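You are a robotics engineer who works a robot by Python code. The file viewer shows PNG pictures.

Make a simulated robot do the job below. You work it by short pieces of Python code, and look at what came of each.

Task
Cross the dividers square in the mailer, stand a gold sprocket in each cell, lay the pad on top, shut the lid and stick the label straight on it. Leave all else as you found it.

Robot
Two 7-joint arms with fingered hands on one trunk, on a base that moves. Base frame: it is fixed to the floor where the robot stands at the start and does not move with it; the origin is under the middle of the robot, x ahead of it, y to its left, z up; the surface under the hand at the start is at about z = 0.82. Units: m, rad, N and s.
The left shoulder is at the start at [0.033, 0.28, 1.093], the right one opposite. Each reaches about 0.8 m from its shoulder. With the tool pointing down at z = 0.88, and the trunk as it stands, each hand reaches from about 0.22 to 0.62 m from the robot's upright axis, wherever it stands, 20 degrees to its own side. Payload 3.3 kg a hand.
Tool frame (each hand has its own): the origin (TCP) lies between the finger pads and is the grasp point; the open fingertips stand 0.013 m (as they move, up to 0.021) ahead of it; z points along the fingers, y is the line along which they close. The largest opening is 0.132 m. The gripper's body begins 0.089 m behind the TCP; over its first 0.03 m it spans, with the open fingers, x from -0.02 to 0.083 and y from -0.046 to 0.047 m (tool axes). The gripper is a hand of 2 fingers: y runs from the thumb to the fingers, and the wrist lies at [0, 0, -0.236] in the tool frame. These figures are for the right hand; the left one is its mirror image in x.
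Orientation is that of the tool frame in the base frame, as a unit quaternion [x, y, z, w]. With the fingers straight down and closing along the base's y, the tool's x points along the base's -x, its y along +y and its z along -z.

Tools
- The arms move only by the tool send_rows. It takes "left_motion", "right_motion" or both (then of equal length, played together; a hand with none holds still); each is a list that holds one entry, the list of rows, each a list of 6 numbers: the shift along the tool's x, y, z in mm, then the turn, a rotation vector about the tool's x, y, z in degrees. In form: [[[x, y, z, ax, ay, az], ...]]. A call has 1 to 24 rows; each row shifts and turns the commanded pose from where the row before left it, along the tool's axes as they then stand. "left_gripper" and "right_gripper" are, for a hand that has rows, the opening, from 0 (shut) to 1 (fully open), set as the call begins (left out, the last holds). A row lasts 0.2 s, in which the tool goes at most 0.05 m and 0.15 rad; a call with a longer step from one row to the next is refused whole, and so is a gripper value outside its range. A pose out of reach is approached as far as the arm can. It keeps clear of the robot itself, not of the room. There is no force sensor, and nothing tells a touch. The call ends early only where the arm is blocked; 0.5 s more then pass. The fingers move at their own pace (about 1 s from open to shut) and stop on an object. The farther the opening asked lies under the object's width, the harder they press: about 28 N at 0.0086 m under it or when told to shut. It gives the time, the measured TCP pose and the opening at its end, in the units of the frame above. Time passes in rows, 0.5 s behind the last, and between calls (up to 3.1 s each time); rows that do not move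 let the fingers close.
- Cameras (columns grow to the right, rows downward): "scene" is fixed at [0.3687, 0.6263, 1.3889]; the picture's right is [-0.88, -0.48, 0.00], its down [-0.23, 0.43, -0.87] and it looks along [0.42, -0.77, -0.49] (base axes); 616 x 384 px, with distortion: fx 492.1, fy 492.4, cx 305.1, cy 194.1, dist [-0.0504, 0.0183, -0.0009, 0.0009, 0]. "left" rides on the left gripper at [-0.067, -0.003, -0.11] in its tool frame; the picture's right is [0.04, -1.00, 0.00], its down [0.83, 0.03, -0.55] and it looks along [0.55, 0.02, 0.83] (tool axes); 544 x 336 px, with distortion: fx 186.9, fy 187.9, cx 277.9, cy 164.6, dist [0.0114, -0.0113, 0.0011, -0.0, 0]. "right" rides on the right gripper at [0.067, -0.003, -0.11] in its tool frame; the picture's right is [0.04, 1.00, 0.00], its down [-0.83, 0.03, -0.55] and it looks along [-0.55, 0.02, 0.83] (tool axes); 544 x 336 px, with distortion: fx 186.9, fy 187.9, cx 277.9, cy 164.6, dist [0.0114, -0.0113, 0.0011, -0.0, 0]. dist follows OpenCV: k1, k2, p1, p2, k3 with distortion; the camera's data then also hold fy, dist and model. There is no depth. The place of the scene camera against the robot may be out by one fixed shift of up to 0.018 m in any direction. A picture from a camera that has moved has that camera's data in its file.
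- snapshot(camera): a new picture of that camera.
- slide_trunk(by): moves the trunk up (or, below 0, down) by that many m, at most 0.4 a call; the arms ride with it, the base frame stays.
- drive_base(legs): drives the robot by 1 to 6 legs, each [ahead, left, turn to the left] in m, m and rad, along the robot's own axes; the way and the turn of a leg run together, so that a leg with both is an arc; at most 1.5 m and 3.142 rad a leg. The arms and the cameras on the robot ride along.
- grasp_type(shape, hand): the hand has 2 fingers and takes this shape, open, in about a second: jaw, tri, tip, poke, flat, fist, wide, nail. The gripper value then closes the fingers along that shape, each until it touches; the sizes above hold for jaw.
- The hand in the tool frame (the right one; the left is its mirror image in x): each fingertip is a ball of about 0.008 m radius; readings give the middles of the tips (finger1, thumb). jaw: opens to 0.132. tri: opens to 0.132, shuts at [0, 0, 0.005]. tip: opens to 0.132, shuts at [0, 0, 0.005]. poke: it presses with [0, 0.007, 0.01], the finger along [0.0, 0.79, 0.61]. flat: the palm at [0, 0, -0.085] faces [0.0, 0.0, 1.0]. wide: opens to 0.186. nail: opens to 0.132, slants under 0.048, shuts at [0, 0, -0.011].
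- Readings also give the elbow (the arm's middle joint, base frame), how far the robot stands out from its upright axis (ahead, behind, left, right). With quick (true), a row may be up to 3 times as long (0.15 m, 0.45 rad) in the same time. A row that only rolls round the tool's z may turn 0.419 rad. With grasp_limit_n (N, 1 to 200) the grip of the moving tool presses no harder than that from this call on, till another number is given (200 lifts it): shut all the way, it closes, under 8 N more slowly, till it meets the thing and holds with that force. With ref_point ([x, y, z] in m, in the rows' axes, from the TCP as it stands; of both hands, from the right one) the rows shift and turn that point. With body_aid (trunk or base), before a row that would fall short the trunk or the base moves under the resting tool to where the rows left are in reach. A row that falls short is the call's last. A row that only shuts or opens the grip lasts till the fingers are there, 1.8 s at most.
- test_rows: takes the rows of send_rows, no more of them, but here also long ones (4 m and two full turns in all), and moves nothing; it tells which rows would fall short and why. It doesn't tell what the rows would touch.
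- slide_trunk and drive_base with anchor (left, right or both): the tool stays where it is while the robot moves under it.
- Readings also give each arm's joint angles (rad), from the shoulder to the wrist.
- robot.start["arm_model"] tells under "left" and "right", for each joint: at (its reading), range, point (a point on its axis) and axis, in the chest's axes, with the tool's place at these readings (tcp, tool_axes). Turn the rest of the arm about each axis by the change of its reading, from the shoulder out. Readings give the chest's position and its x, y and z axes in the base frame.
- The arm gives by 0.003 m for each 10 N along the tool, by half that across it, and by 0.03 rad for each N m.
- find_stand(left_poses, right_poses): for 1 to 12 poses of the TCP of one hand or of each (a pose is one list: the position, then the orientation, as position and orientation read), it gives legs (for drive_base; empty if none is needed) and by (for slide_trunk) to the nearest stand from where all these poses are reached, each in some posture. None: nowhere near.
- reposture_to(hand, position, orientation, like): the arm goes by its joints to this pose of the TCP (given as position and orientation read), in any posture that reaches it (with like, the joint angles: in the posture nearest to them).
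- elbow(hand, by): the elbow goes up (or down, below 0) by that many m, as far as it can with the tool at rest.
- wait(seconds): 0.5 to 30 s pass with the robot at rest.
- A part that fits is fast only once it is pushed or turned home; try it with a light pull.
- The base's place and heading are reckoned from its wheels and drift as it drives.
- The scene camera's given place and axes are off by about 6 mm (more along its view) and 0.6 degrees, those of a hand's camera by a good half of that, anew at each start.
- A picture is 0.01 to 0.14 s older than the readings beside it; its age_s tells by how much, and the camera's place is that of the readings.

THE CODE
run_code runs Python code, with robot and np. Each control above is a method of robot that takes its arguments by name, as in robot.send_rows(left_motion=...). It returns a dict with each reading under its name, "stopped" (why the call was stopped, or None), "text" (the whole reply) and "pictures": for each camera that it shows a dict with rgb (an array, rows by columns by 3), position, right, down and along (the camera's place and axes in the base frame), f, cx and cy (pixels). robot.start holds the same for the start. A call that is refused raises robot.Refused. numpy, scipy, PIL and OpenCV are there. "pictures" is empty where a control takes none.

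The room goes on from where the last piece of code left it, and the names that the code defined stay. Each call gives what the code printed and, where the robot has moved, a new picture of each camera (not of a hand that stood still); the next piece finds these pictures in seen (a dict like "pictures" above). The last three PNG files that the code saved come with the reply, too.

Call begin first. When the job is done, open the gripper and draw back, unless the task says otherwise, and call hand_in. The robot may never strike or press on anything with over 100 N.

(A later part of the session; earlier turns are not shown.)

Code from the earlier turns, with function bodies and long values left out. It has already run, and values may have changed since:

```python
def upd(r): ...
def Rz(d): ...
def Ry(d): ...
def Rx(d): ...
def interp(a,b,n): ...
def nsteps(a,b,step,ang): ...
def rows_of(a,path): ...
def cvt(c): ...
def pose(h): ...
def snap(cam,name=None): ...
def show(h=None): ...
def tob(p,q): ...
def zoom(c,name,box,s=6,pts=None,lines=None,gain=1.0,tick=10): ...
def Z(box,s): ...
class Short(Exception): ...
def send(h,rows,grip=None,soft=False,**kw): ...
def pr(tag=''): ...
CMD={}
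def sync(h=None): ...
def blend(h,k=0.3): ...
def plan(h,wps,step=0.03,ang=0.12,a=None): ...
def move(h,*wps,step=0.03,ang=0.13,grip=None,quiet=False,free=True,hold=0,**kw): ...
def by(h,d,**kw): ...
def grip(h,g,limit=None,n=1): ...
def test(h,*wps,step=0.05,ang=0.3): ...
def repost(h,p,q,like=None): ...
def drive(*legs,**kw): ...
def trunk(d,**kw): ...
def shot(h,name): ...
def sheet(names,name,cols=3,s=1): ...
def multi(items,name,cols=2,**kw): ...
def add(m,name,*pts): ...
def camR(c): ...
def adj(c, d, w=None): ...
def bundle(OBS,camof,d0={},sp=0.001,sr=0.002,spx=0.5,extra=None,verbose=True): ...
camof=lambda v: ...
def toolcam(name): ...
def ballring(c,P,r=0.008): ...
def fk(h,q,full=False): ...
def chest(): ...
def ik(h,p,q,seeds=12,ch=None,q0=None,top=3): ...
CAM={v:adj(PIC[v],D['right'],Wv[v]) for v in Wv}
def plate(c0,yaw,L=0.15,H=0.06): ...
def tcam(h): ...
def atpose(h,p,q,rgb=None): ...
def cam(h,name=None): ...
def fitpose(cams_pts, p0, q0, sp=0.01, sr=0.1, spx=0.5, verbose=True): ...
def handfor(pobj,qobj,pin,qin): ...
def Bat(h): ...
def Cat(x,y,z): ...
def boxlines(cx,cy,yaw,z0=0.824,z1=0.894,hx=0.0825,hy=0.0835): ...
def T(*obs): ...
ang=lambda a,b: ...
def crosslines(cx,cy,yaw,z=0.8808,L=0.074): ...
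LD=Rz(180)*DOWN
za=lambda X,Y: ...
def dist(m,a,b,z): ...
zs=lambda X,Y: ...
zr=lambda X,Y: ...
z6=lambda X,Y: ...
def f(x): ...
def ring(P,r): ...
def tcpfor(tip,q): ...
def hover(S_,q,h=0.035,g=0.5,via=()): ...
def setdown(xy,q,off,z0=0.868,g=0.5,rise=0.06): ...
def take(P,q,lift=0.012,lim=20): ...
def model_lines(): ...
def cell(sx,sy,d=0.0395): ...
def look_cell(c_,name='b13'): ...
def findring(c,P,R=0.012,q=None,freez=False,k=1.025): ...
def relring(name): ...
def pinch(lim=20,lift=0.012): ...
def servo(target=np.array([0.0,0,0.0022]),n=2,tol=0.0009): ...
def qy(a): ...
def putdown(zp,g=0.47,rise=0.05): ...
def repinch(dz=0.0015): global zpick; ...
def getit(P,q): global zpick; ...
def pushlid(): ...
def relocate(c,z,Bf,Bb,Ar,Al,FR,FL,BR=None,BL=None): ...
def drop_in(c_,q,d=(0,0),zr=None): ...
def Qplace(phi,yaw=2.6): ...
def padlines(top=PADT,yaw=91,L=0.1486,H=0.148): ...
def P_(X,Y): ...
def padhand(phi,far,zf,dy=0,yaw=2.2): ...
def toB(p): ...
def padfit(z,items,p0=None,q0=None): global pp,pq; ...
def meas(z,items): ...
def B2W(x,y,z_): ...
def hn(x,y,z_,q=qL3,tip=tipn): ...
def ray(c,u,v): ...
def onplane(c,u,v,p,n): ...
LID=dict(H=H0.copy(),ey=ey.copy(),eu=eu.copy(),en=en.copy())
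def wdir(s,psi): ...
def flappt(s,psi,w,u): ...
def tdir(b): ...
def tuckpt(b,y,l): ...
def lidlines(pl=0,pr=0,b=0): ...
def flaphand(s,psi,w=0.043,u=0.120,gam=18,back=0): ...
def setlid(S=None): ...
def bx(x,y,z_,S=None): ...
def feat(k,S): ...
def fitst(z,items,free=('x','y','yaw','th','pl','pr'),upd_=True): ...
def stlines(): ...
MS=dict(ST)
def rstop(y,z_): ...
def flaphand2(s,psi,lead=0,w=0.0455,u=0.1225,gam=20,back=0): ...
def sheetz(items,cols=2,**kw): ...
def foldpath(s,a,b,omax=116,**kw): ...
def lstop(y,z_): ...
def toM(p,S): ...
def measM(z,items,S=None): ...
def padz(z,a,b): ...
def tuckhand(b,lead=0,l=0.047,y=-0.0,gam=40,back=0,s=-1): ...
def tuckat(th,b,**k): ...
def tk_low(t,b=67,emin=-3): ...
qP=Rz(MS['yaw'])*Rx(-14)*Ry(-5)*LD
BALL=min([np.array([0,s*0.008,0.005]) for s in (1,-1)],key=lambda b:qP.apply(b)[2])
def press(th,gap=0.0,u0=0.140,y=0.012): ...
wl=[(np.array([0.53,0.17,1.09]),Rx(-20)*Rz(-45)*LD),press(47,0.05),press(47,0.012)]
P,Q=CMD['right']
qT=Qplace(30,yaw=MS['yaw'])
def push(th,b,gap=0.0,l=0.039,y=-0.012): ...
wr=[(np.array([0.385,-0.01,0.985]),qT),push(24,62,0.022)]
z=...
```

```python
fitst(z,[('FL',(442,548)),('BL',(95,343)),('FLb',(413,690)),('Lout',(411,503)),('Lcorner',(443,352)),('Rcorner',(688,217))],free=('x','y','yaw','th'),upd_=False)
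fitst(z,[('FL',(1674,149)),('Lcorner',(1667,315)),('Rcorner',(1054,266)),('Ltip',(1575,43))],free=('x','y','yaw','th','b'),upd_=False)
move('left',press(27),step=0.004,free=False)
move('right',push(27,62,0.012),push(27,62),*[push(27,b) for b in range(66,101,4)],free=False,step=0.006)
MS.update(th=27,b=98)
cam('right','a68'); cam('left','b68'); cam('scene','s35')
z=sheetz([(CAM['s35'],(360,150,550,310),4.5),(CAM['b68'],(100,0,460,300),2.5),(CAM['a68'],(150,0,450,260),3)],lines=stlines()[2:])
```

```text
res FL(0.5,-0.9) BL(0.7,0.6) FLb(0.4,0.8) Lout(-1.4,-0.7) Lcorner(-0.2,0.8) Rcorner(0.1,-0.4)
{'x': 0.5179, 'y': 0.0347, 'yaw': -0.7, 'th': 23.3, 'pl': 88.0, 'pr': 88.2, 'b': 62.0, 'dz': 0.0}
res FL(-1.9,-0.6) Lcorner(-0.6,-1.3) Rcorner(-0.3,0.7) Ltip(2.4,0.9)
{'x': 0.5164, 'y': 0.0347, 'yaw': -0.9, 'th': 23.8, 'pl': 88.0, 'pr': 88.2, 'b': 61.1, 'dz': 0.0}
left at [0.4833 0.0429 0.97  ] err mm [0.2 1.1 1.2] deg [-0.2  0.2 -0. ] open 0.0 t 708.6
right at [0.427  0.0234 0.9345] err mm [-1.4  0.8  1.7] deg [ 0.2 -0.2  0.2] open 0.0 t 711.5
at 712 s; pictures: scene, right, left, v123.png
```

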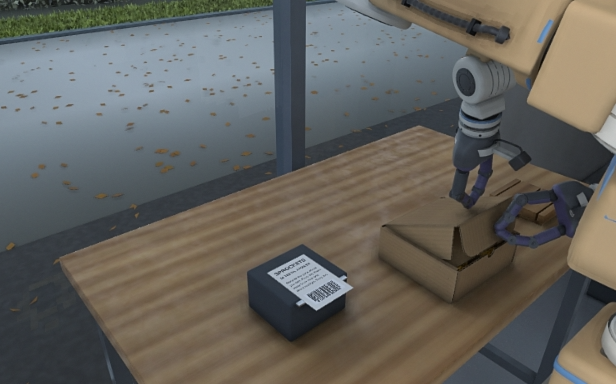

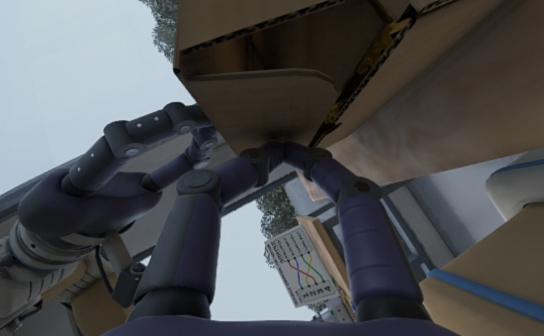

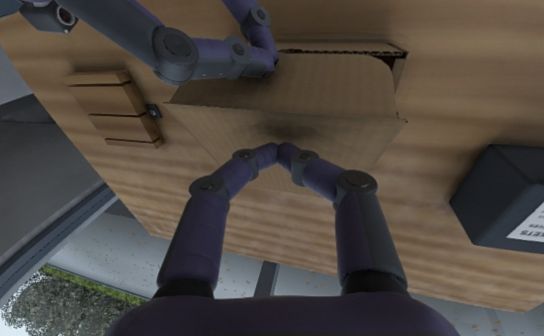

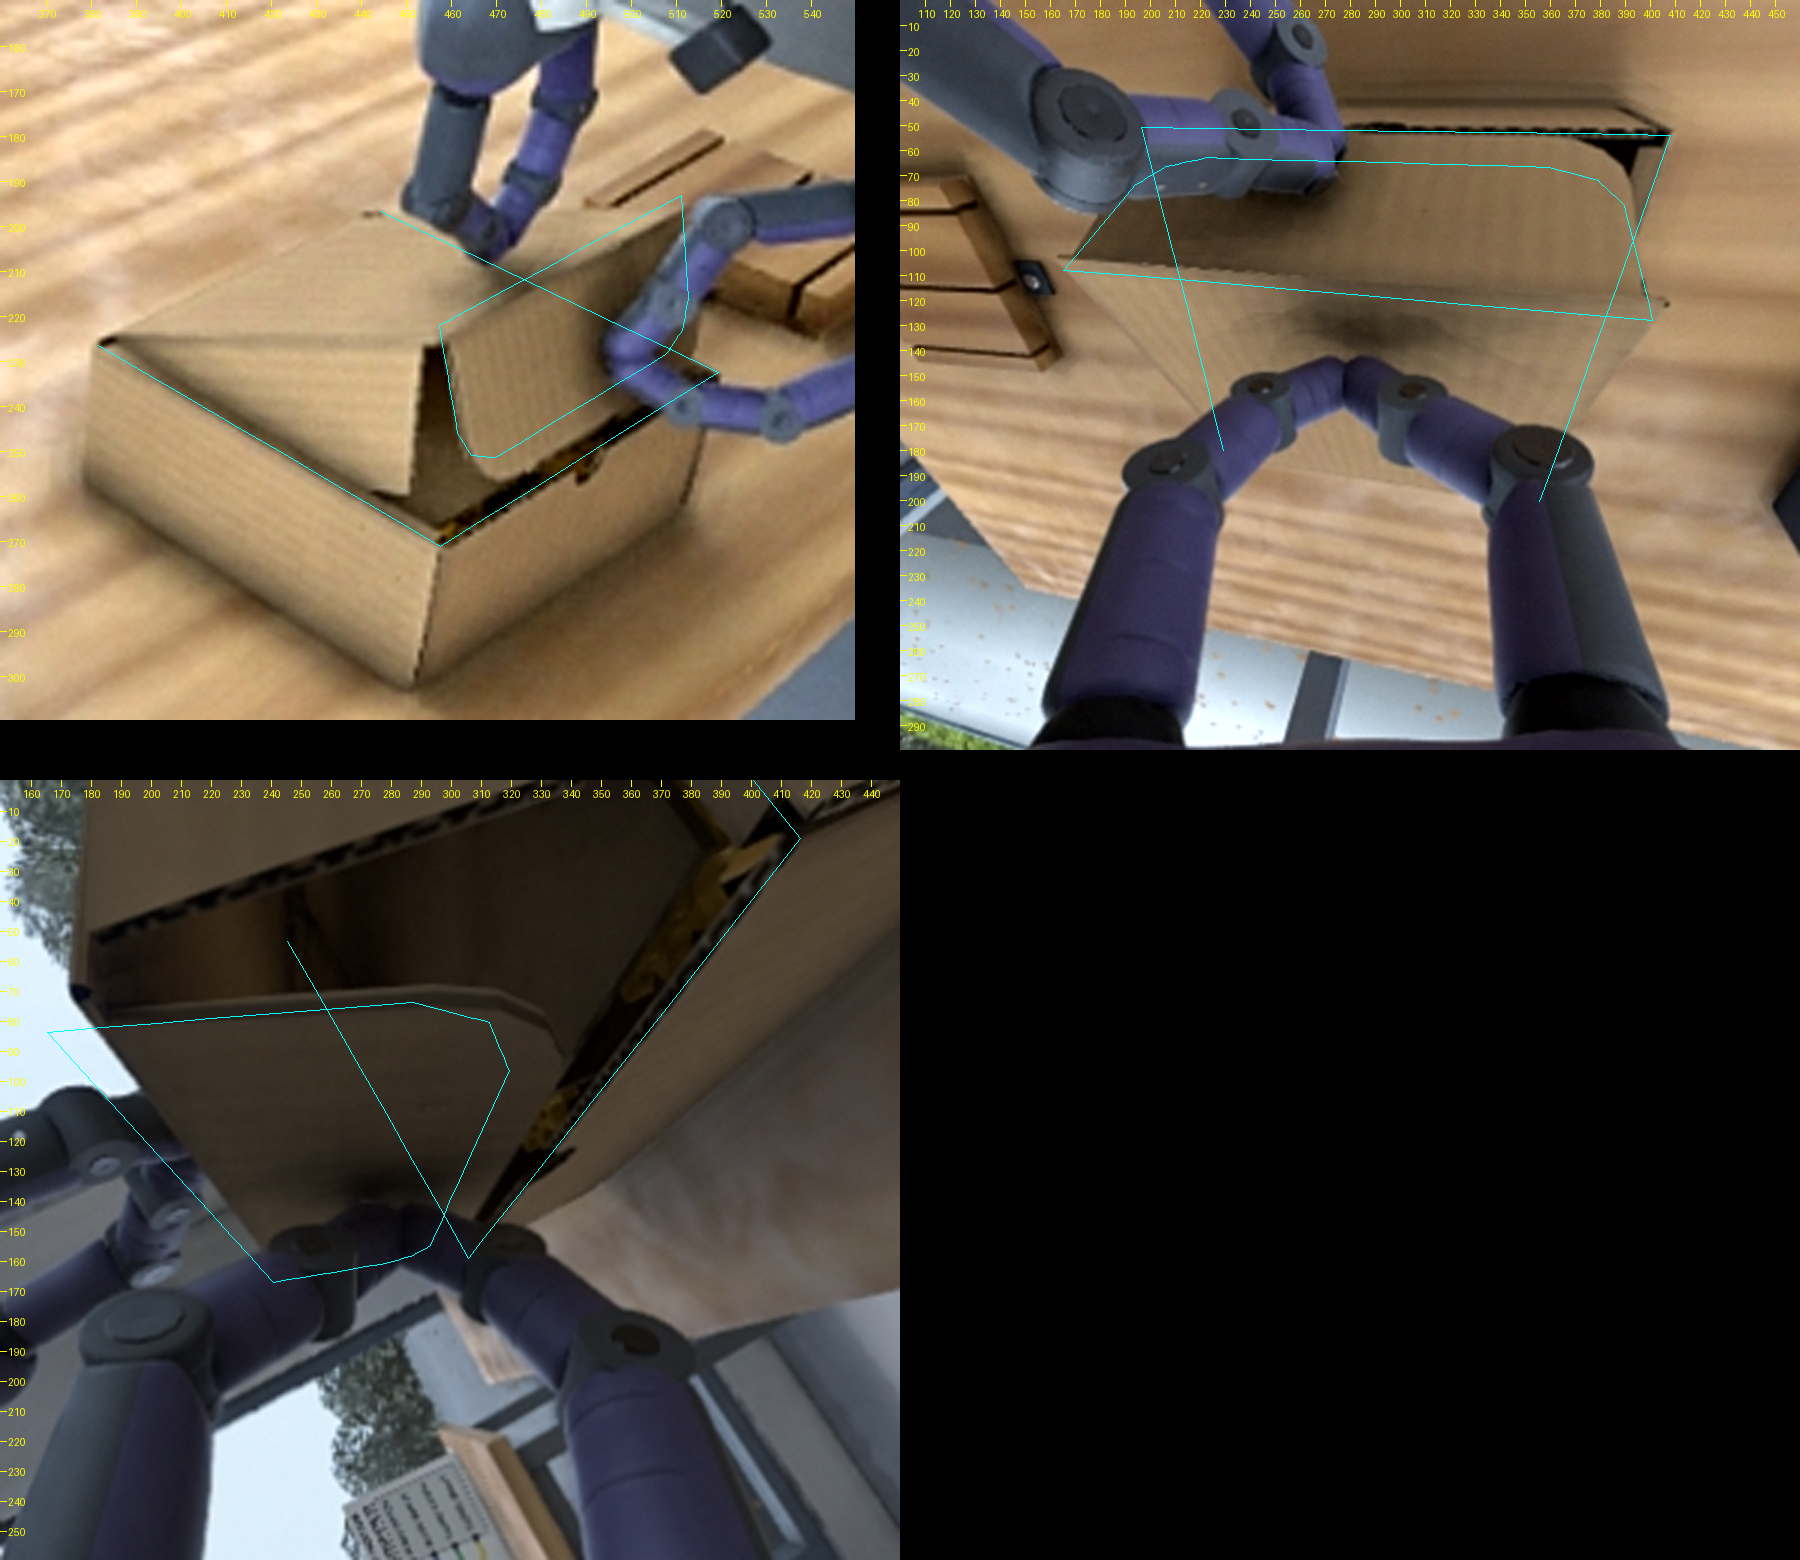

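```python
z=multi([('s35',(360,150,550,310),4.5),('b68',(100,0,460,300),2.5),('a68',(150,0,450,260),3)],'tmp.jpg')
def tipinfo(S):
    setlid(S); p=toM(tuckpt(S['b'],0,0.059),S)*1000; setlid(); print('tip x %.1f (wall -83.3, pad -73)  z above rim %.1f'%(p[0],p[2]-889))
S_=fitst(z,[('FL',(442,548)),('BL',(95,343)),('FLb',(413,690)),('Lout',(411,495)),('Lcorner',(440,343)),('Rcorner',(688,209)),('Ltip',(502,476))],free=('x','y','yaw','th','b'),upd_=False); tipinfo(S_)
S_=fitst(z,[('FL',(1672,130)),('Lcorner',(1670,303)),('Rcorner',(1057,256)),('Ltip',(1565,136))],free=('x','y','yaw','th','b'),upd_=False); tipinfo(S_)
S_=fitst(z,[('FR',(802,833)),('Rcorner',(72,992)),('Rin',(95,937)),('Rtip',(565,1070)),('Lcorner',(262,1250))],free=('x','y','yaw','th','b'),upd_=False); tipinfo(S_)
```

```text
res FL(0.3,-0.9) BL(0.8,0.5) FLb(0.3,0.8) Lout(-1.3,-0.4) Lcorner(-0.1,0.8) Rcorner(-0.0,-0.3) Ltip(0.1,-0.3)
{'x': 0.5177, 'y': 0.0346, 'yaw': -0.9, 'th': 24.4, 'pl': 88.0, 'pr': 88.2, 'b': 95.0, 'dz': 0.0}
tip x -84.1 (wall -83.3, pad -73)  z above rim 13.0
res FL(0.8,0.5) Lcorner(1.2,0.7) Rcorner(0.2,-0.4) Ltip(-2.6,-0.8)
{'x': 0.5153, 'y': 0.0357, 'yaw': -1.6, 'th': 25.8, 'pl': 88.0, 'pr': 88.2, 'b': 90.7, 'dz': 0.0}
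tip x -87.8 (wall -83.3, pad -73)  z above rim 18.8
res FR(2.0,1.7) Rcorner(2.8,0.9) Rin(-0.6,-4.6) Rtip(-5.6,0.8) Lcorner(4.6,0.9)
{'x': 0.5229, 'y': 0.0277, 'yaw': -6.0, 'th': 24.7, 'pl': 88.0, 'pr': 88.2, 'b': 92.9, 'dz': 0.0}
tip x -86.1 (wall -83.3, pad -73)  z above rim 14.6
at 712 s; pictures: none, as the robot has not moved
```

```python
def both(pl,pr,**kw):
    r=upd(robot.send_rows(left_motion=[rows_of(CMD['left'],pl)],right_motion=[rows_of(CMD['right'],pr)],**kw))
    bad=[(k,r[k]) for k in r if 'out of reach' in k]
    if bad or r.get('stopped'): print('!!',bad); sync(); raise Short()
    CMD['left']=pl[-1]; CMD['right']=pr[-1]
    for h in ('left','right'): print(h,pose(h)[0],'err',((pose(h)[0]-CMD[h][0])*1000).round(1))
    return r
move('left',press(25),step=0.003,free=False)
P,Q=CMD['right']
n=4
both([press(25-3*(i+1)/n) for i in range(n)],[(P+np.array([0.003*min(1,2*(i+1)/n),0,-0.0078*(i+1)/n]),Q) for i in range(n)])
cam('right','a69'); cam('left','b69'); cam('scene','s36')
z=sheetz([('s36',(420,190,540,290),7.5),('b69',(240,20,420,170),5),('a69',(250,0,450,170),4.4)])
```

```text
left at [0.4808 0.0423 0.9647] err mm [-0.1  0.4  0.2] deg [-0.1  0.   0. ] open 0.0 t 712.3
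left [0.4793 0.0434 0.9585] err [1.4 1.4 0.6]
right [0.4292 0.0246 0.9245] err [-2.1  1.9 -0.5]
at 713 s; pictures: scene, right, left, v124.png
```

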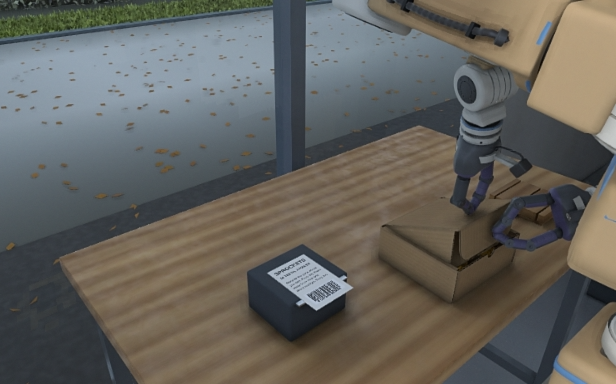

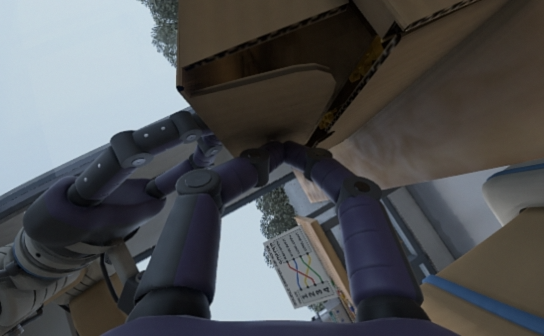

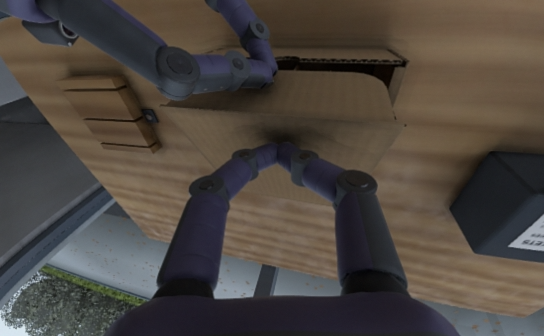

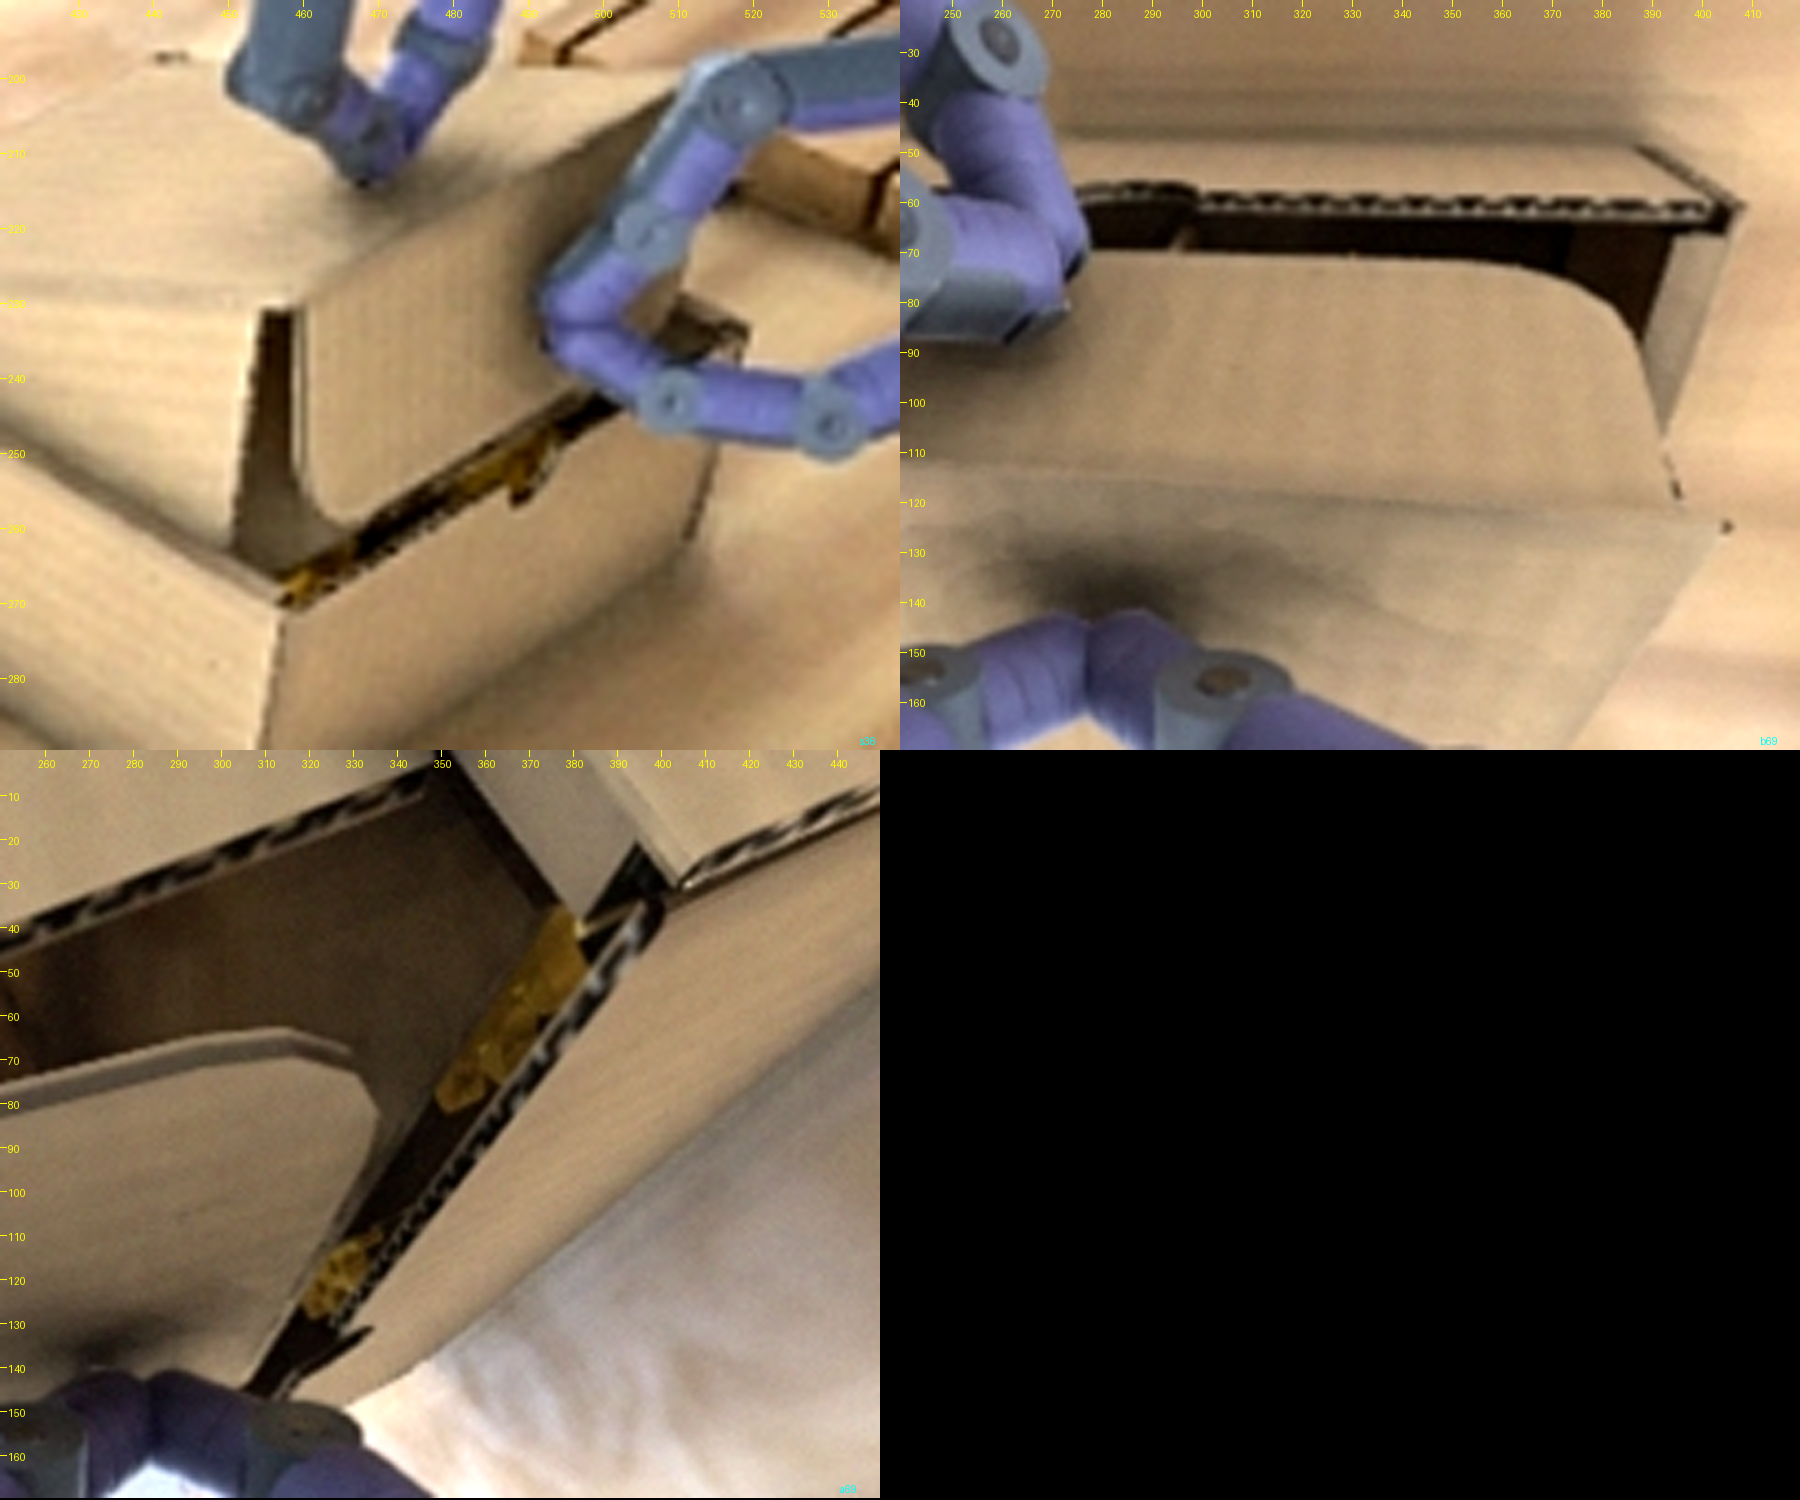

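```python
P,Q=CMD['right']
both([press(22-3.4*(i+1)/n) for i in range(n)],[(P+np.array([-0.002*(i+1)/n,0,-0.009*(i+1)/n]),Q) for i in range(n)])
cam('right','a70'); cam('left','b70'); cam('scene','s37')
z=sheetz([('s37',(420,190,540,290),7.5),('b70',(240,20,420,170),5),('a70',(250,0,450,170),4.4)])
```

```text
left [0.4758 0.0446 0.9503] err [0.9 2.6 0. ]
right [0.4276 0.0238 0.9167] err [-1.7  1.2  0.7]
at 714 s; pictures: scene, right, left, v125.png
```

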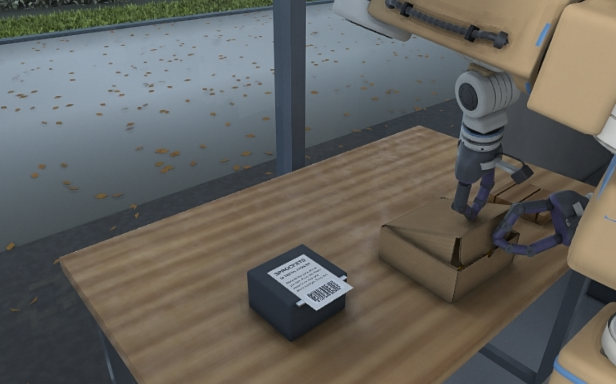

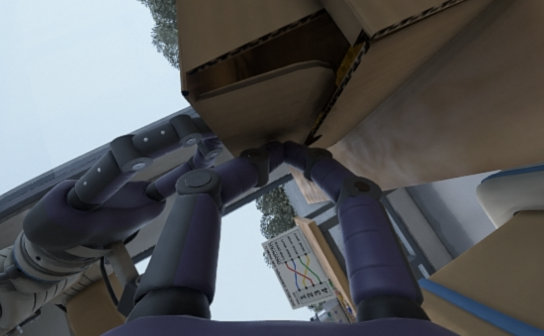

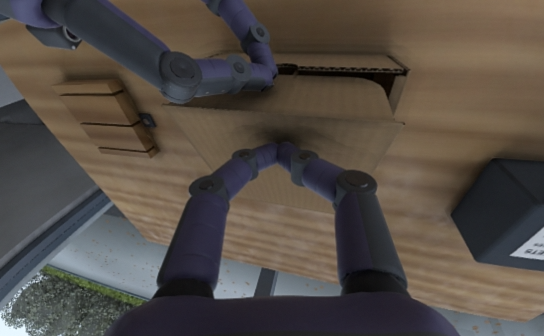

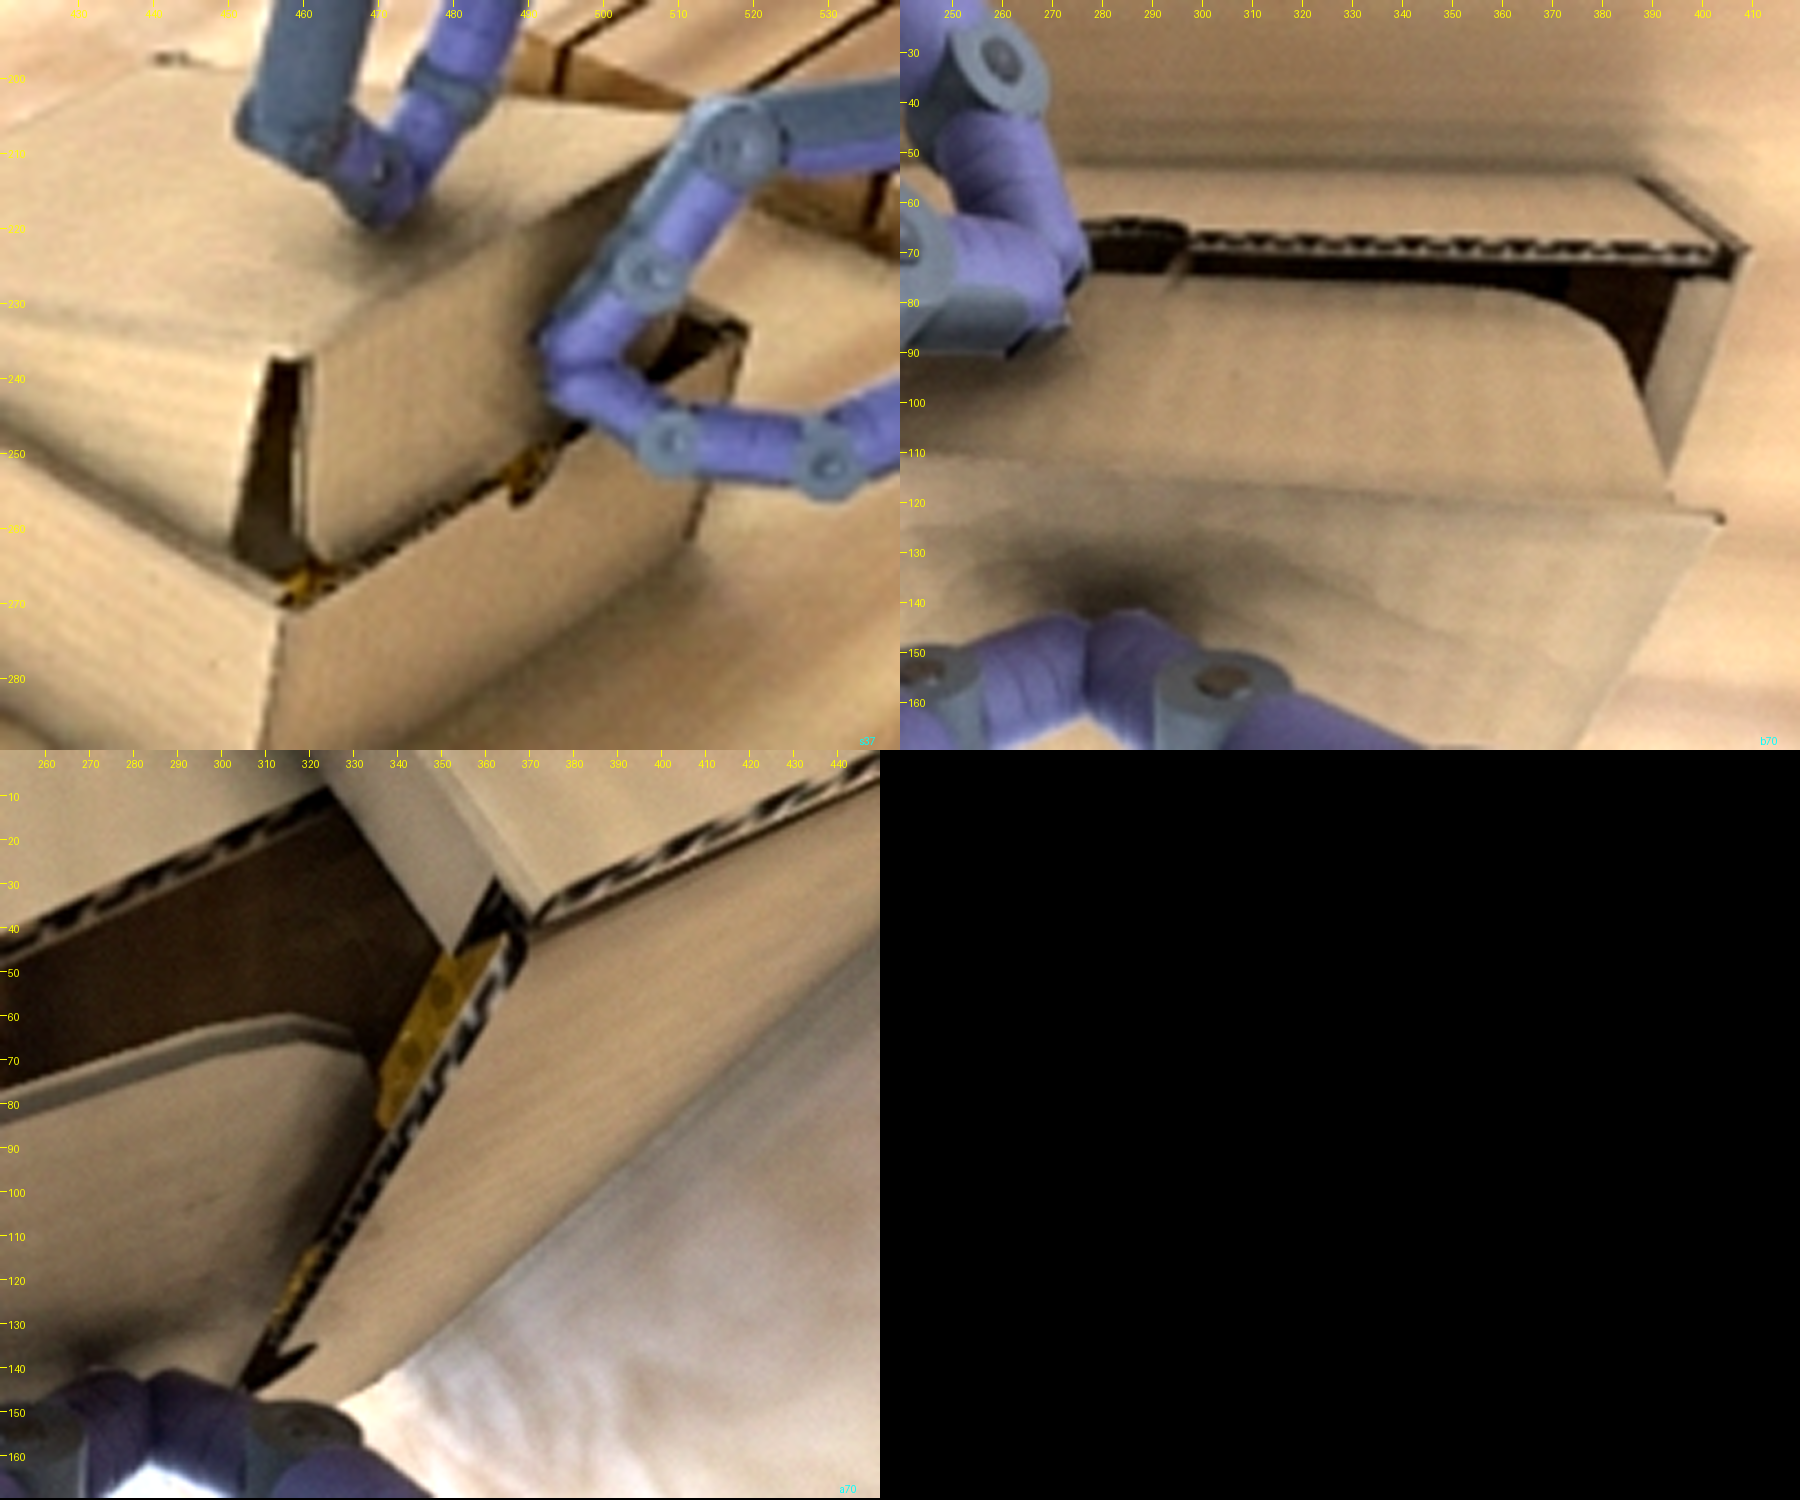

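```python
P,Q=CMD['right']
both([press(18.2),press(17.7)],[(P+[-0.001,0,-0.001],Q),(P+[-0.002,0,-0.002],Q)])
by('right',[-0.008,0,0],step=0.002,quiet=True)
by('right',[-0.02,-0.02,0.005],step=0.015)
cam('left','b71')
move('left',*[press(t) for t in np.arange(17,8.9,-1)],free=False)
cam('right','a71'); cam('left','b72'); cam('scene','s38')
z=sheetz([('s38',(370,180,540,310),5.2),('b71',(150,20,420,170),3.3),('a71',(200,0,450,200),3.4),('b72',(150,20,420,170),3.3)])
```

```text
left [0.474  0.0443 0.9483] err [-0.2  2.3  0. ]
right [0.4265 0.022  0.913 ] err [-0.9 -0.6 -1. ]
right at [0.398  0.002  0.9192] err mm [-1.1 -0.5  0.3] deg [-0.   0.1  0.1] open 0.0 t 717.3
left at [0.4696 0.0447 0.9283] err mm [0.6 2.5 0.1] deg [-0.1  0.   0. ] open 0.0 t 719.4
at 719 s; pictures: scene, right, left, v126.png
```

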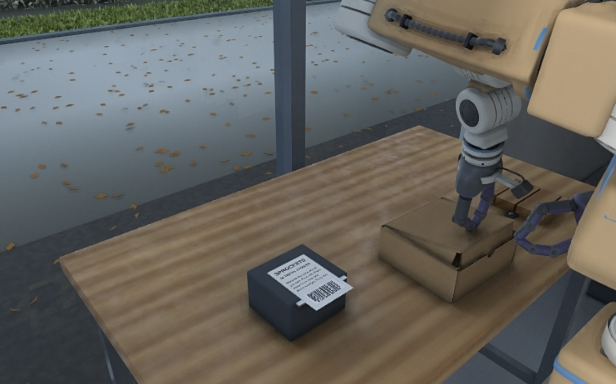

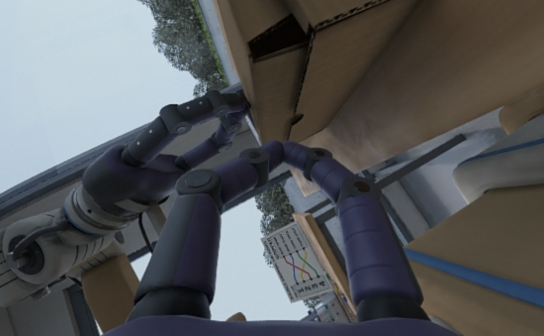

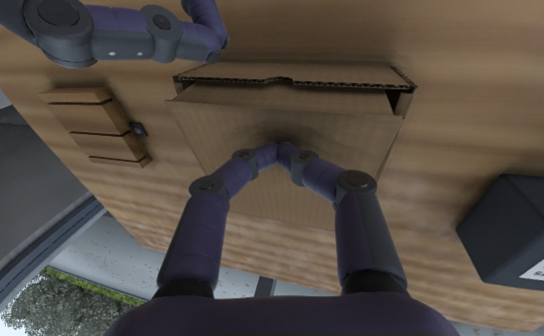

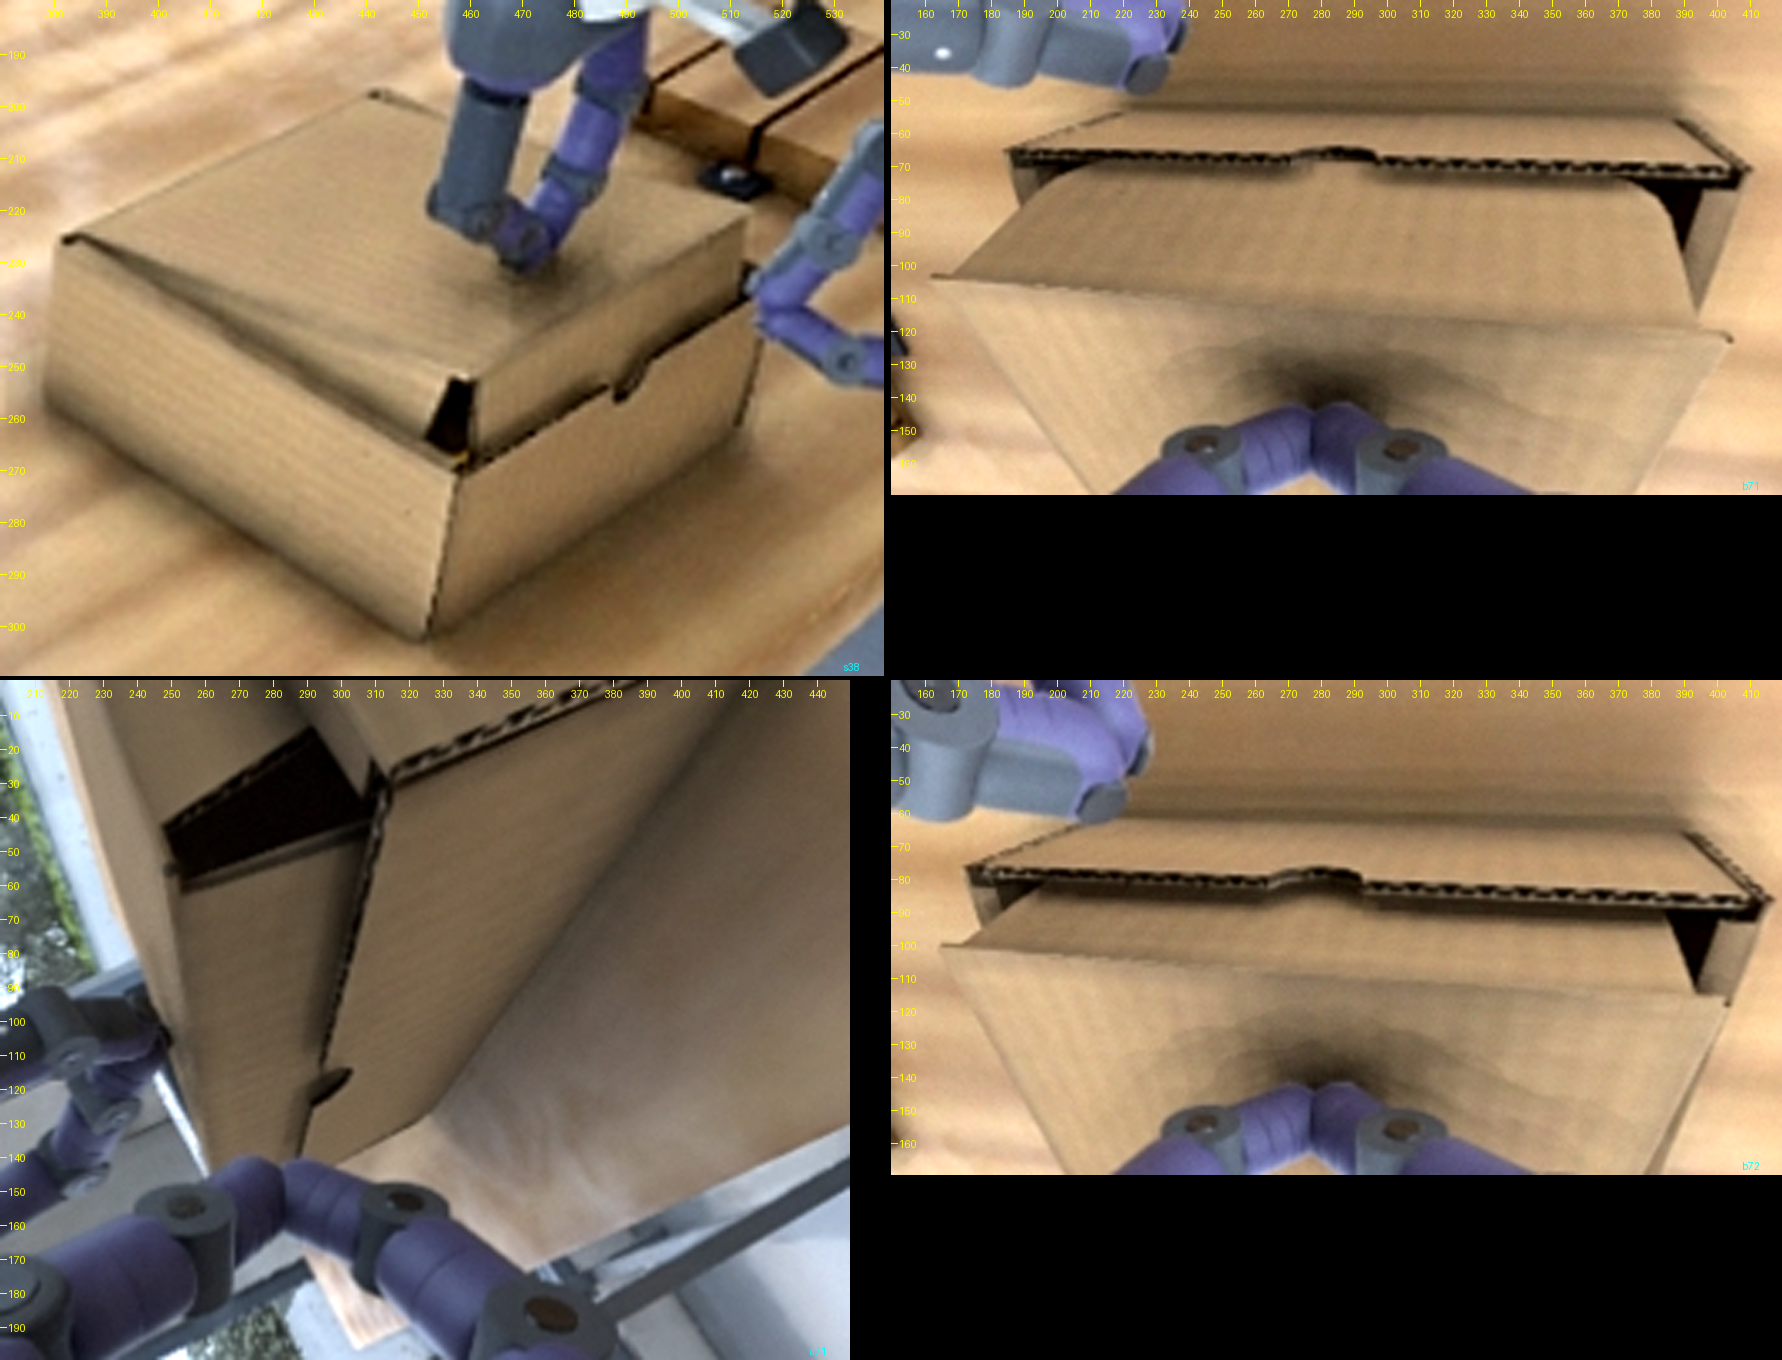

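```python
for t in (6,4,2,1,0):
    move('left',press(t),step=0.003,free=False)
cam('right','a72'); cam('left','b73'); cam('scene','s39')
z=sheetz([('s39',(370,180,540,310),5.2),('b73',(150,20,430,170),3.3),('a72',(200,0,450,200),3.4)])
```

```text
left at [0.4683 0.0444 0.9208] err mm [ 0.4  2.2 -0.3] deg [-0.1  0.   0. ] open 0.0 t 720.3
left at [0.4703 0.0434 0.917 ] err mm [2.9 1.1 0.6] deg [-0.   0.1  0. ] open 0.0 t 721.0
left at [0.4677 0.0436 0.9111] err mm [ 0.6  1.4 -0.6] deg [-0.2  0.2 -0. ] open 0.0 t 721.7
left at [0.4654 0.0426 0.9085] err mm [-1.5  0.4 -0.8] deg [-0.1  0.   0. ] open 0.0 t 722.2
left at [0.466  0.0438 0.9063] err mm [-0.9  1.6 -0.7] deg [-0.1  0.   0. ] open 0.0 t 722.7
at 723 s; pictures: scene, left, v127.png
```

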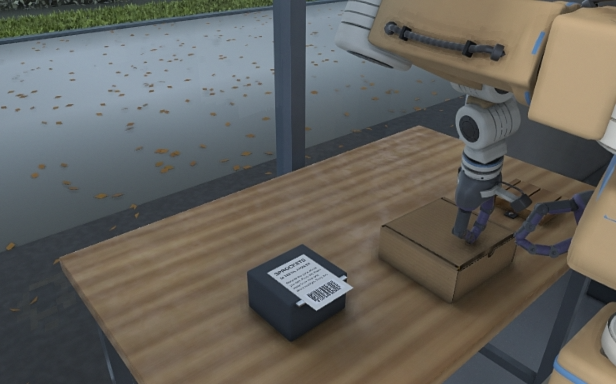

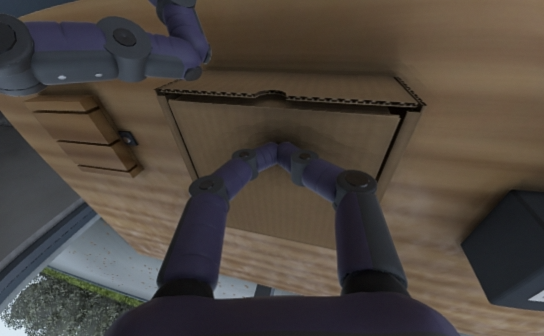

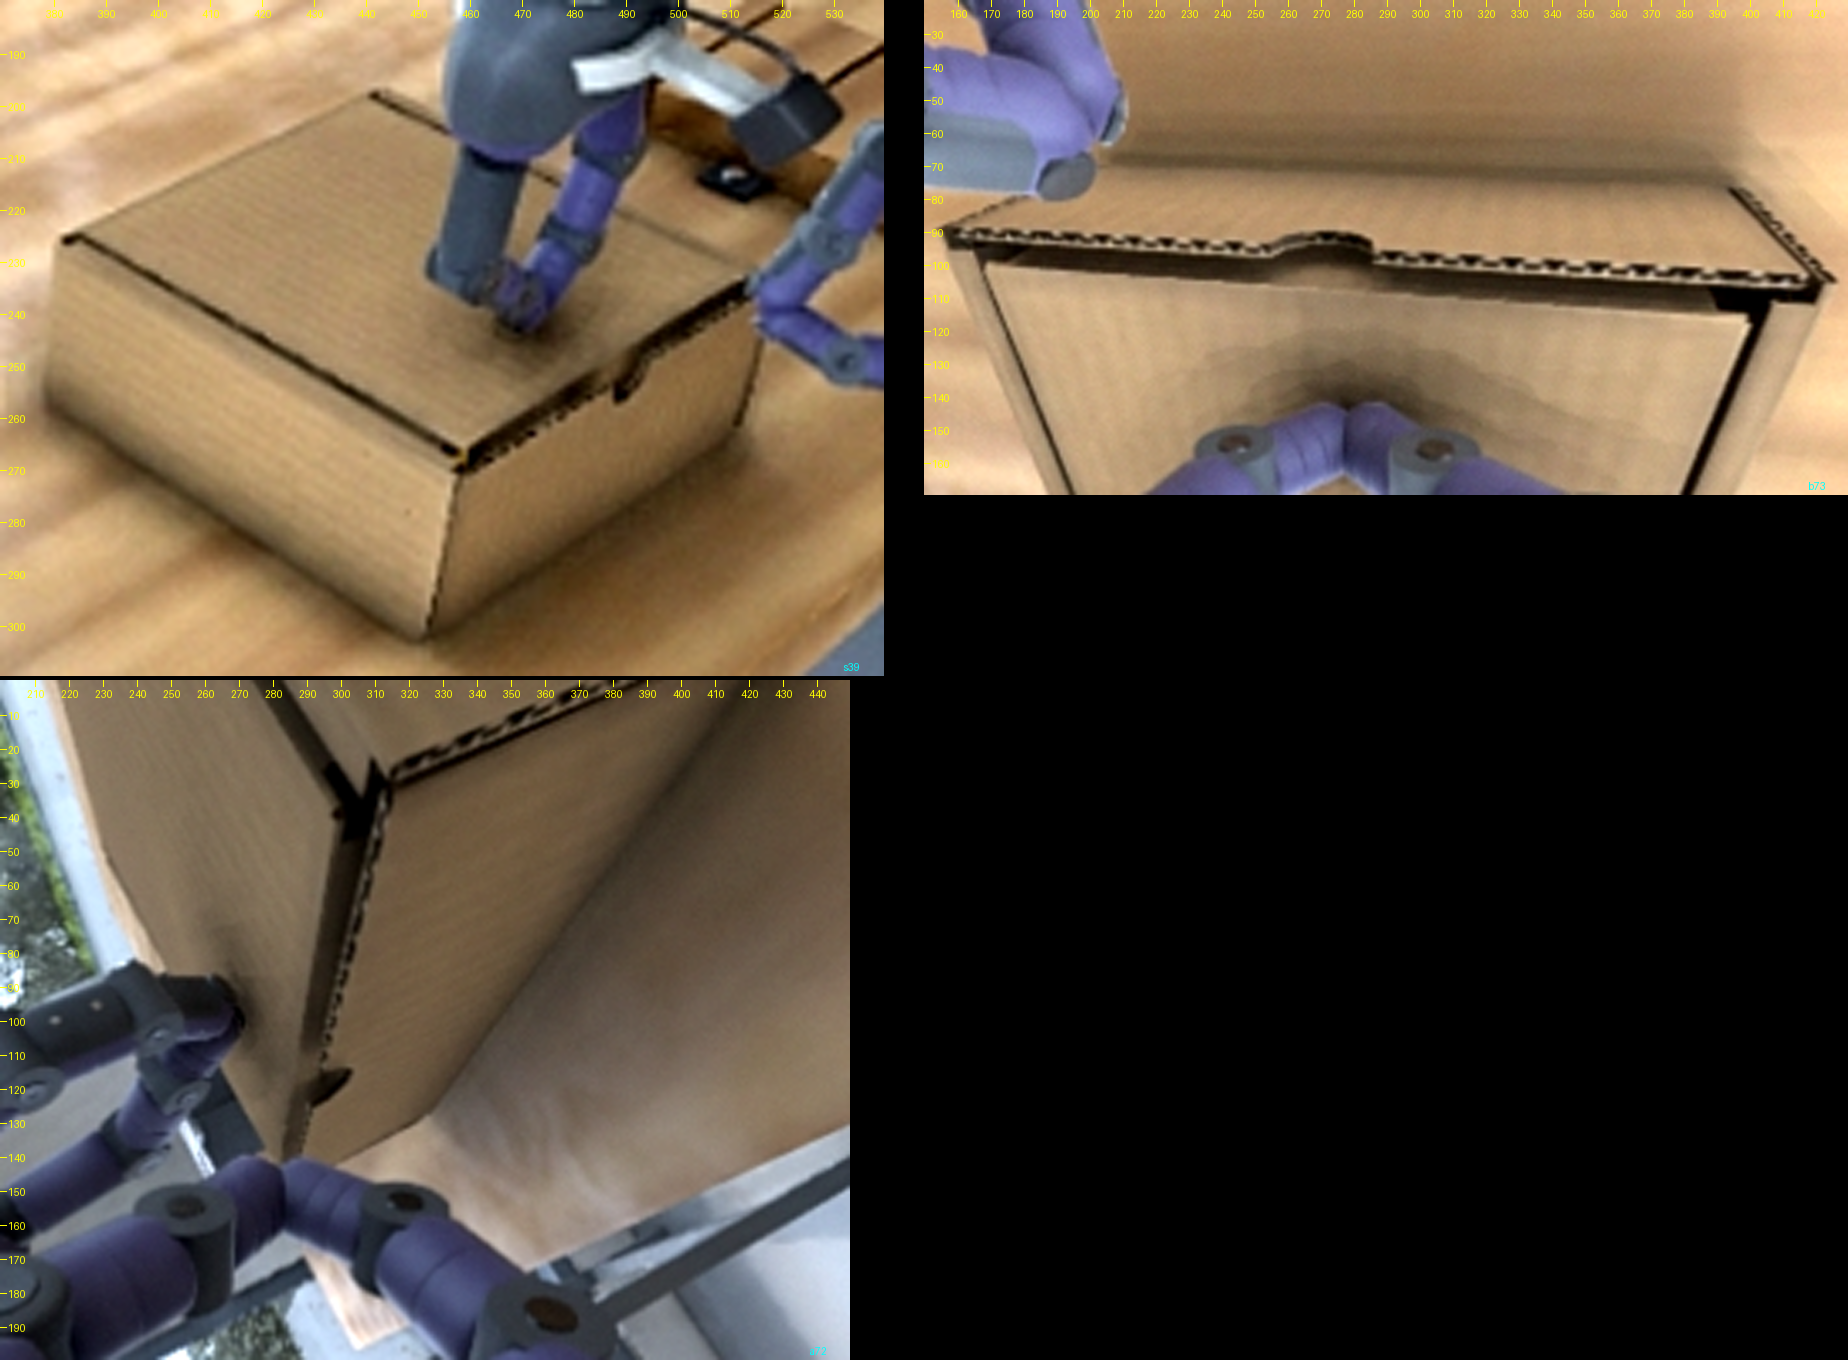

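```python
for t in (-0.6,-1.2):
    move('left',press(t),step=0.003,free=False)
cam('right','a73')
move('left',press(0,0.004),step=0.003,quiet=True); move('left',press(0,0.03),step=0.01)
cam('right','a74'); cam('left','b74'); cam('scene','s40')
z=sheetz([('a72',(230,0,370,170),4),('a73',(230,0,370,170),4),('a74',(230,0,370,170),4),('s40',(370,180,540,310),3.3),('b74',(150,20,430,170),2)],cols=3)
```

```text
left at [0.4671 0.0444 0.9047] err mm [ 0.2  2.1 -0.9] deg [-0.   0.1  0. ] open 0.0 t 723.3
left at [0.4666 0.0447 0.9031] err mm [-0.2  2.5 -1. ] deg [-0.   0.1  0. ] open 0.0 t 723.7
left at [0.4668 0.0429 0.9366] err mm [-0.1  0.7 -0.4] deg [-0.1  0.   0. ] open 0.0 t 725.6
at 726 s; pictures: scene, left, v128.png
```

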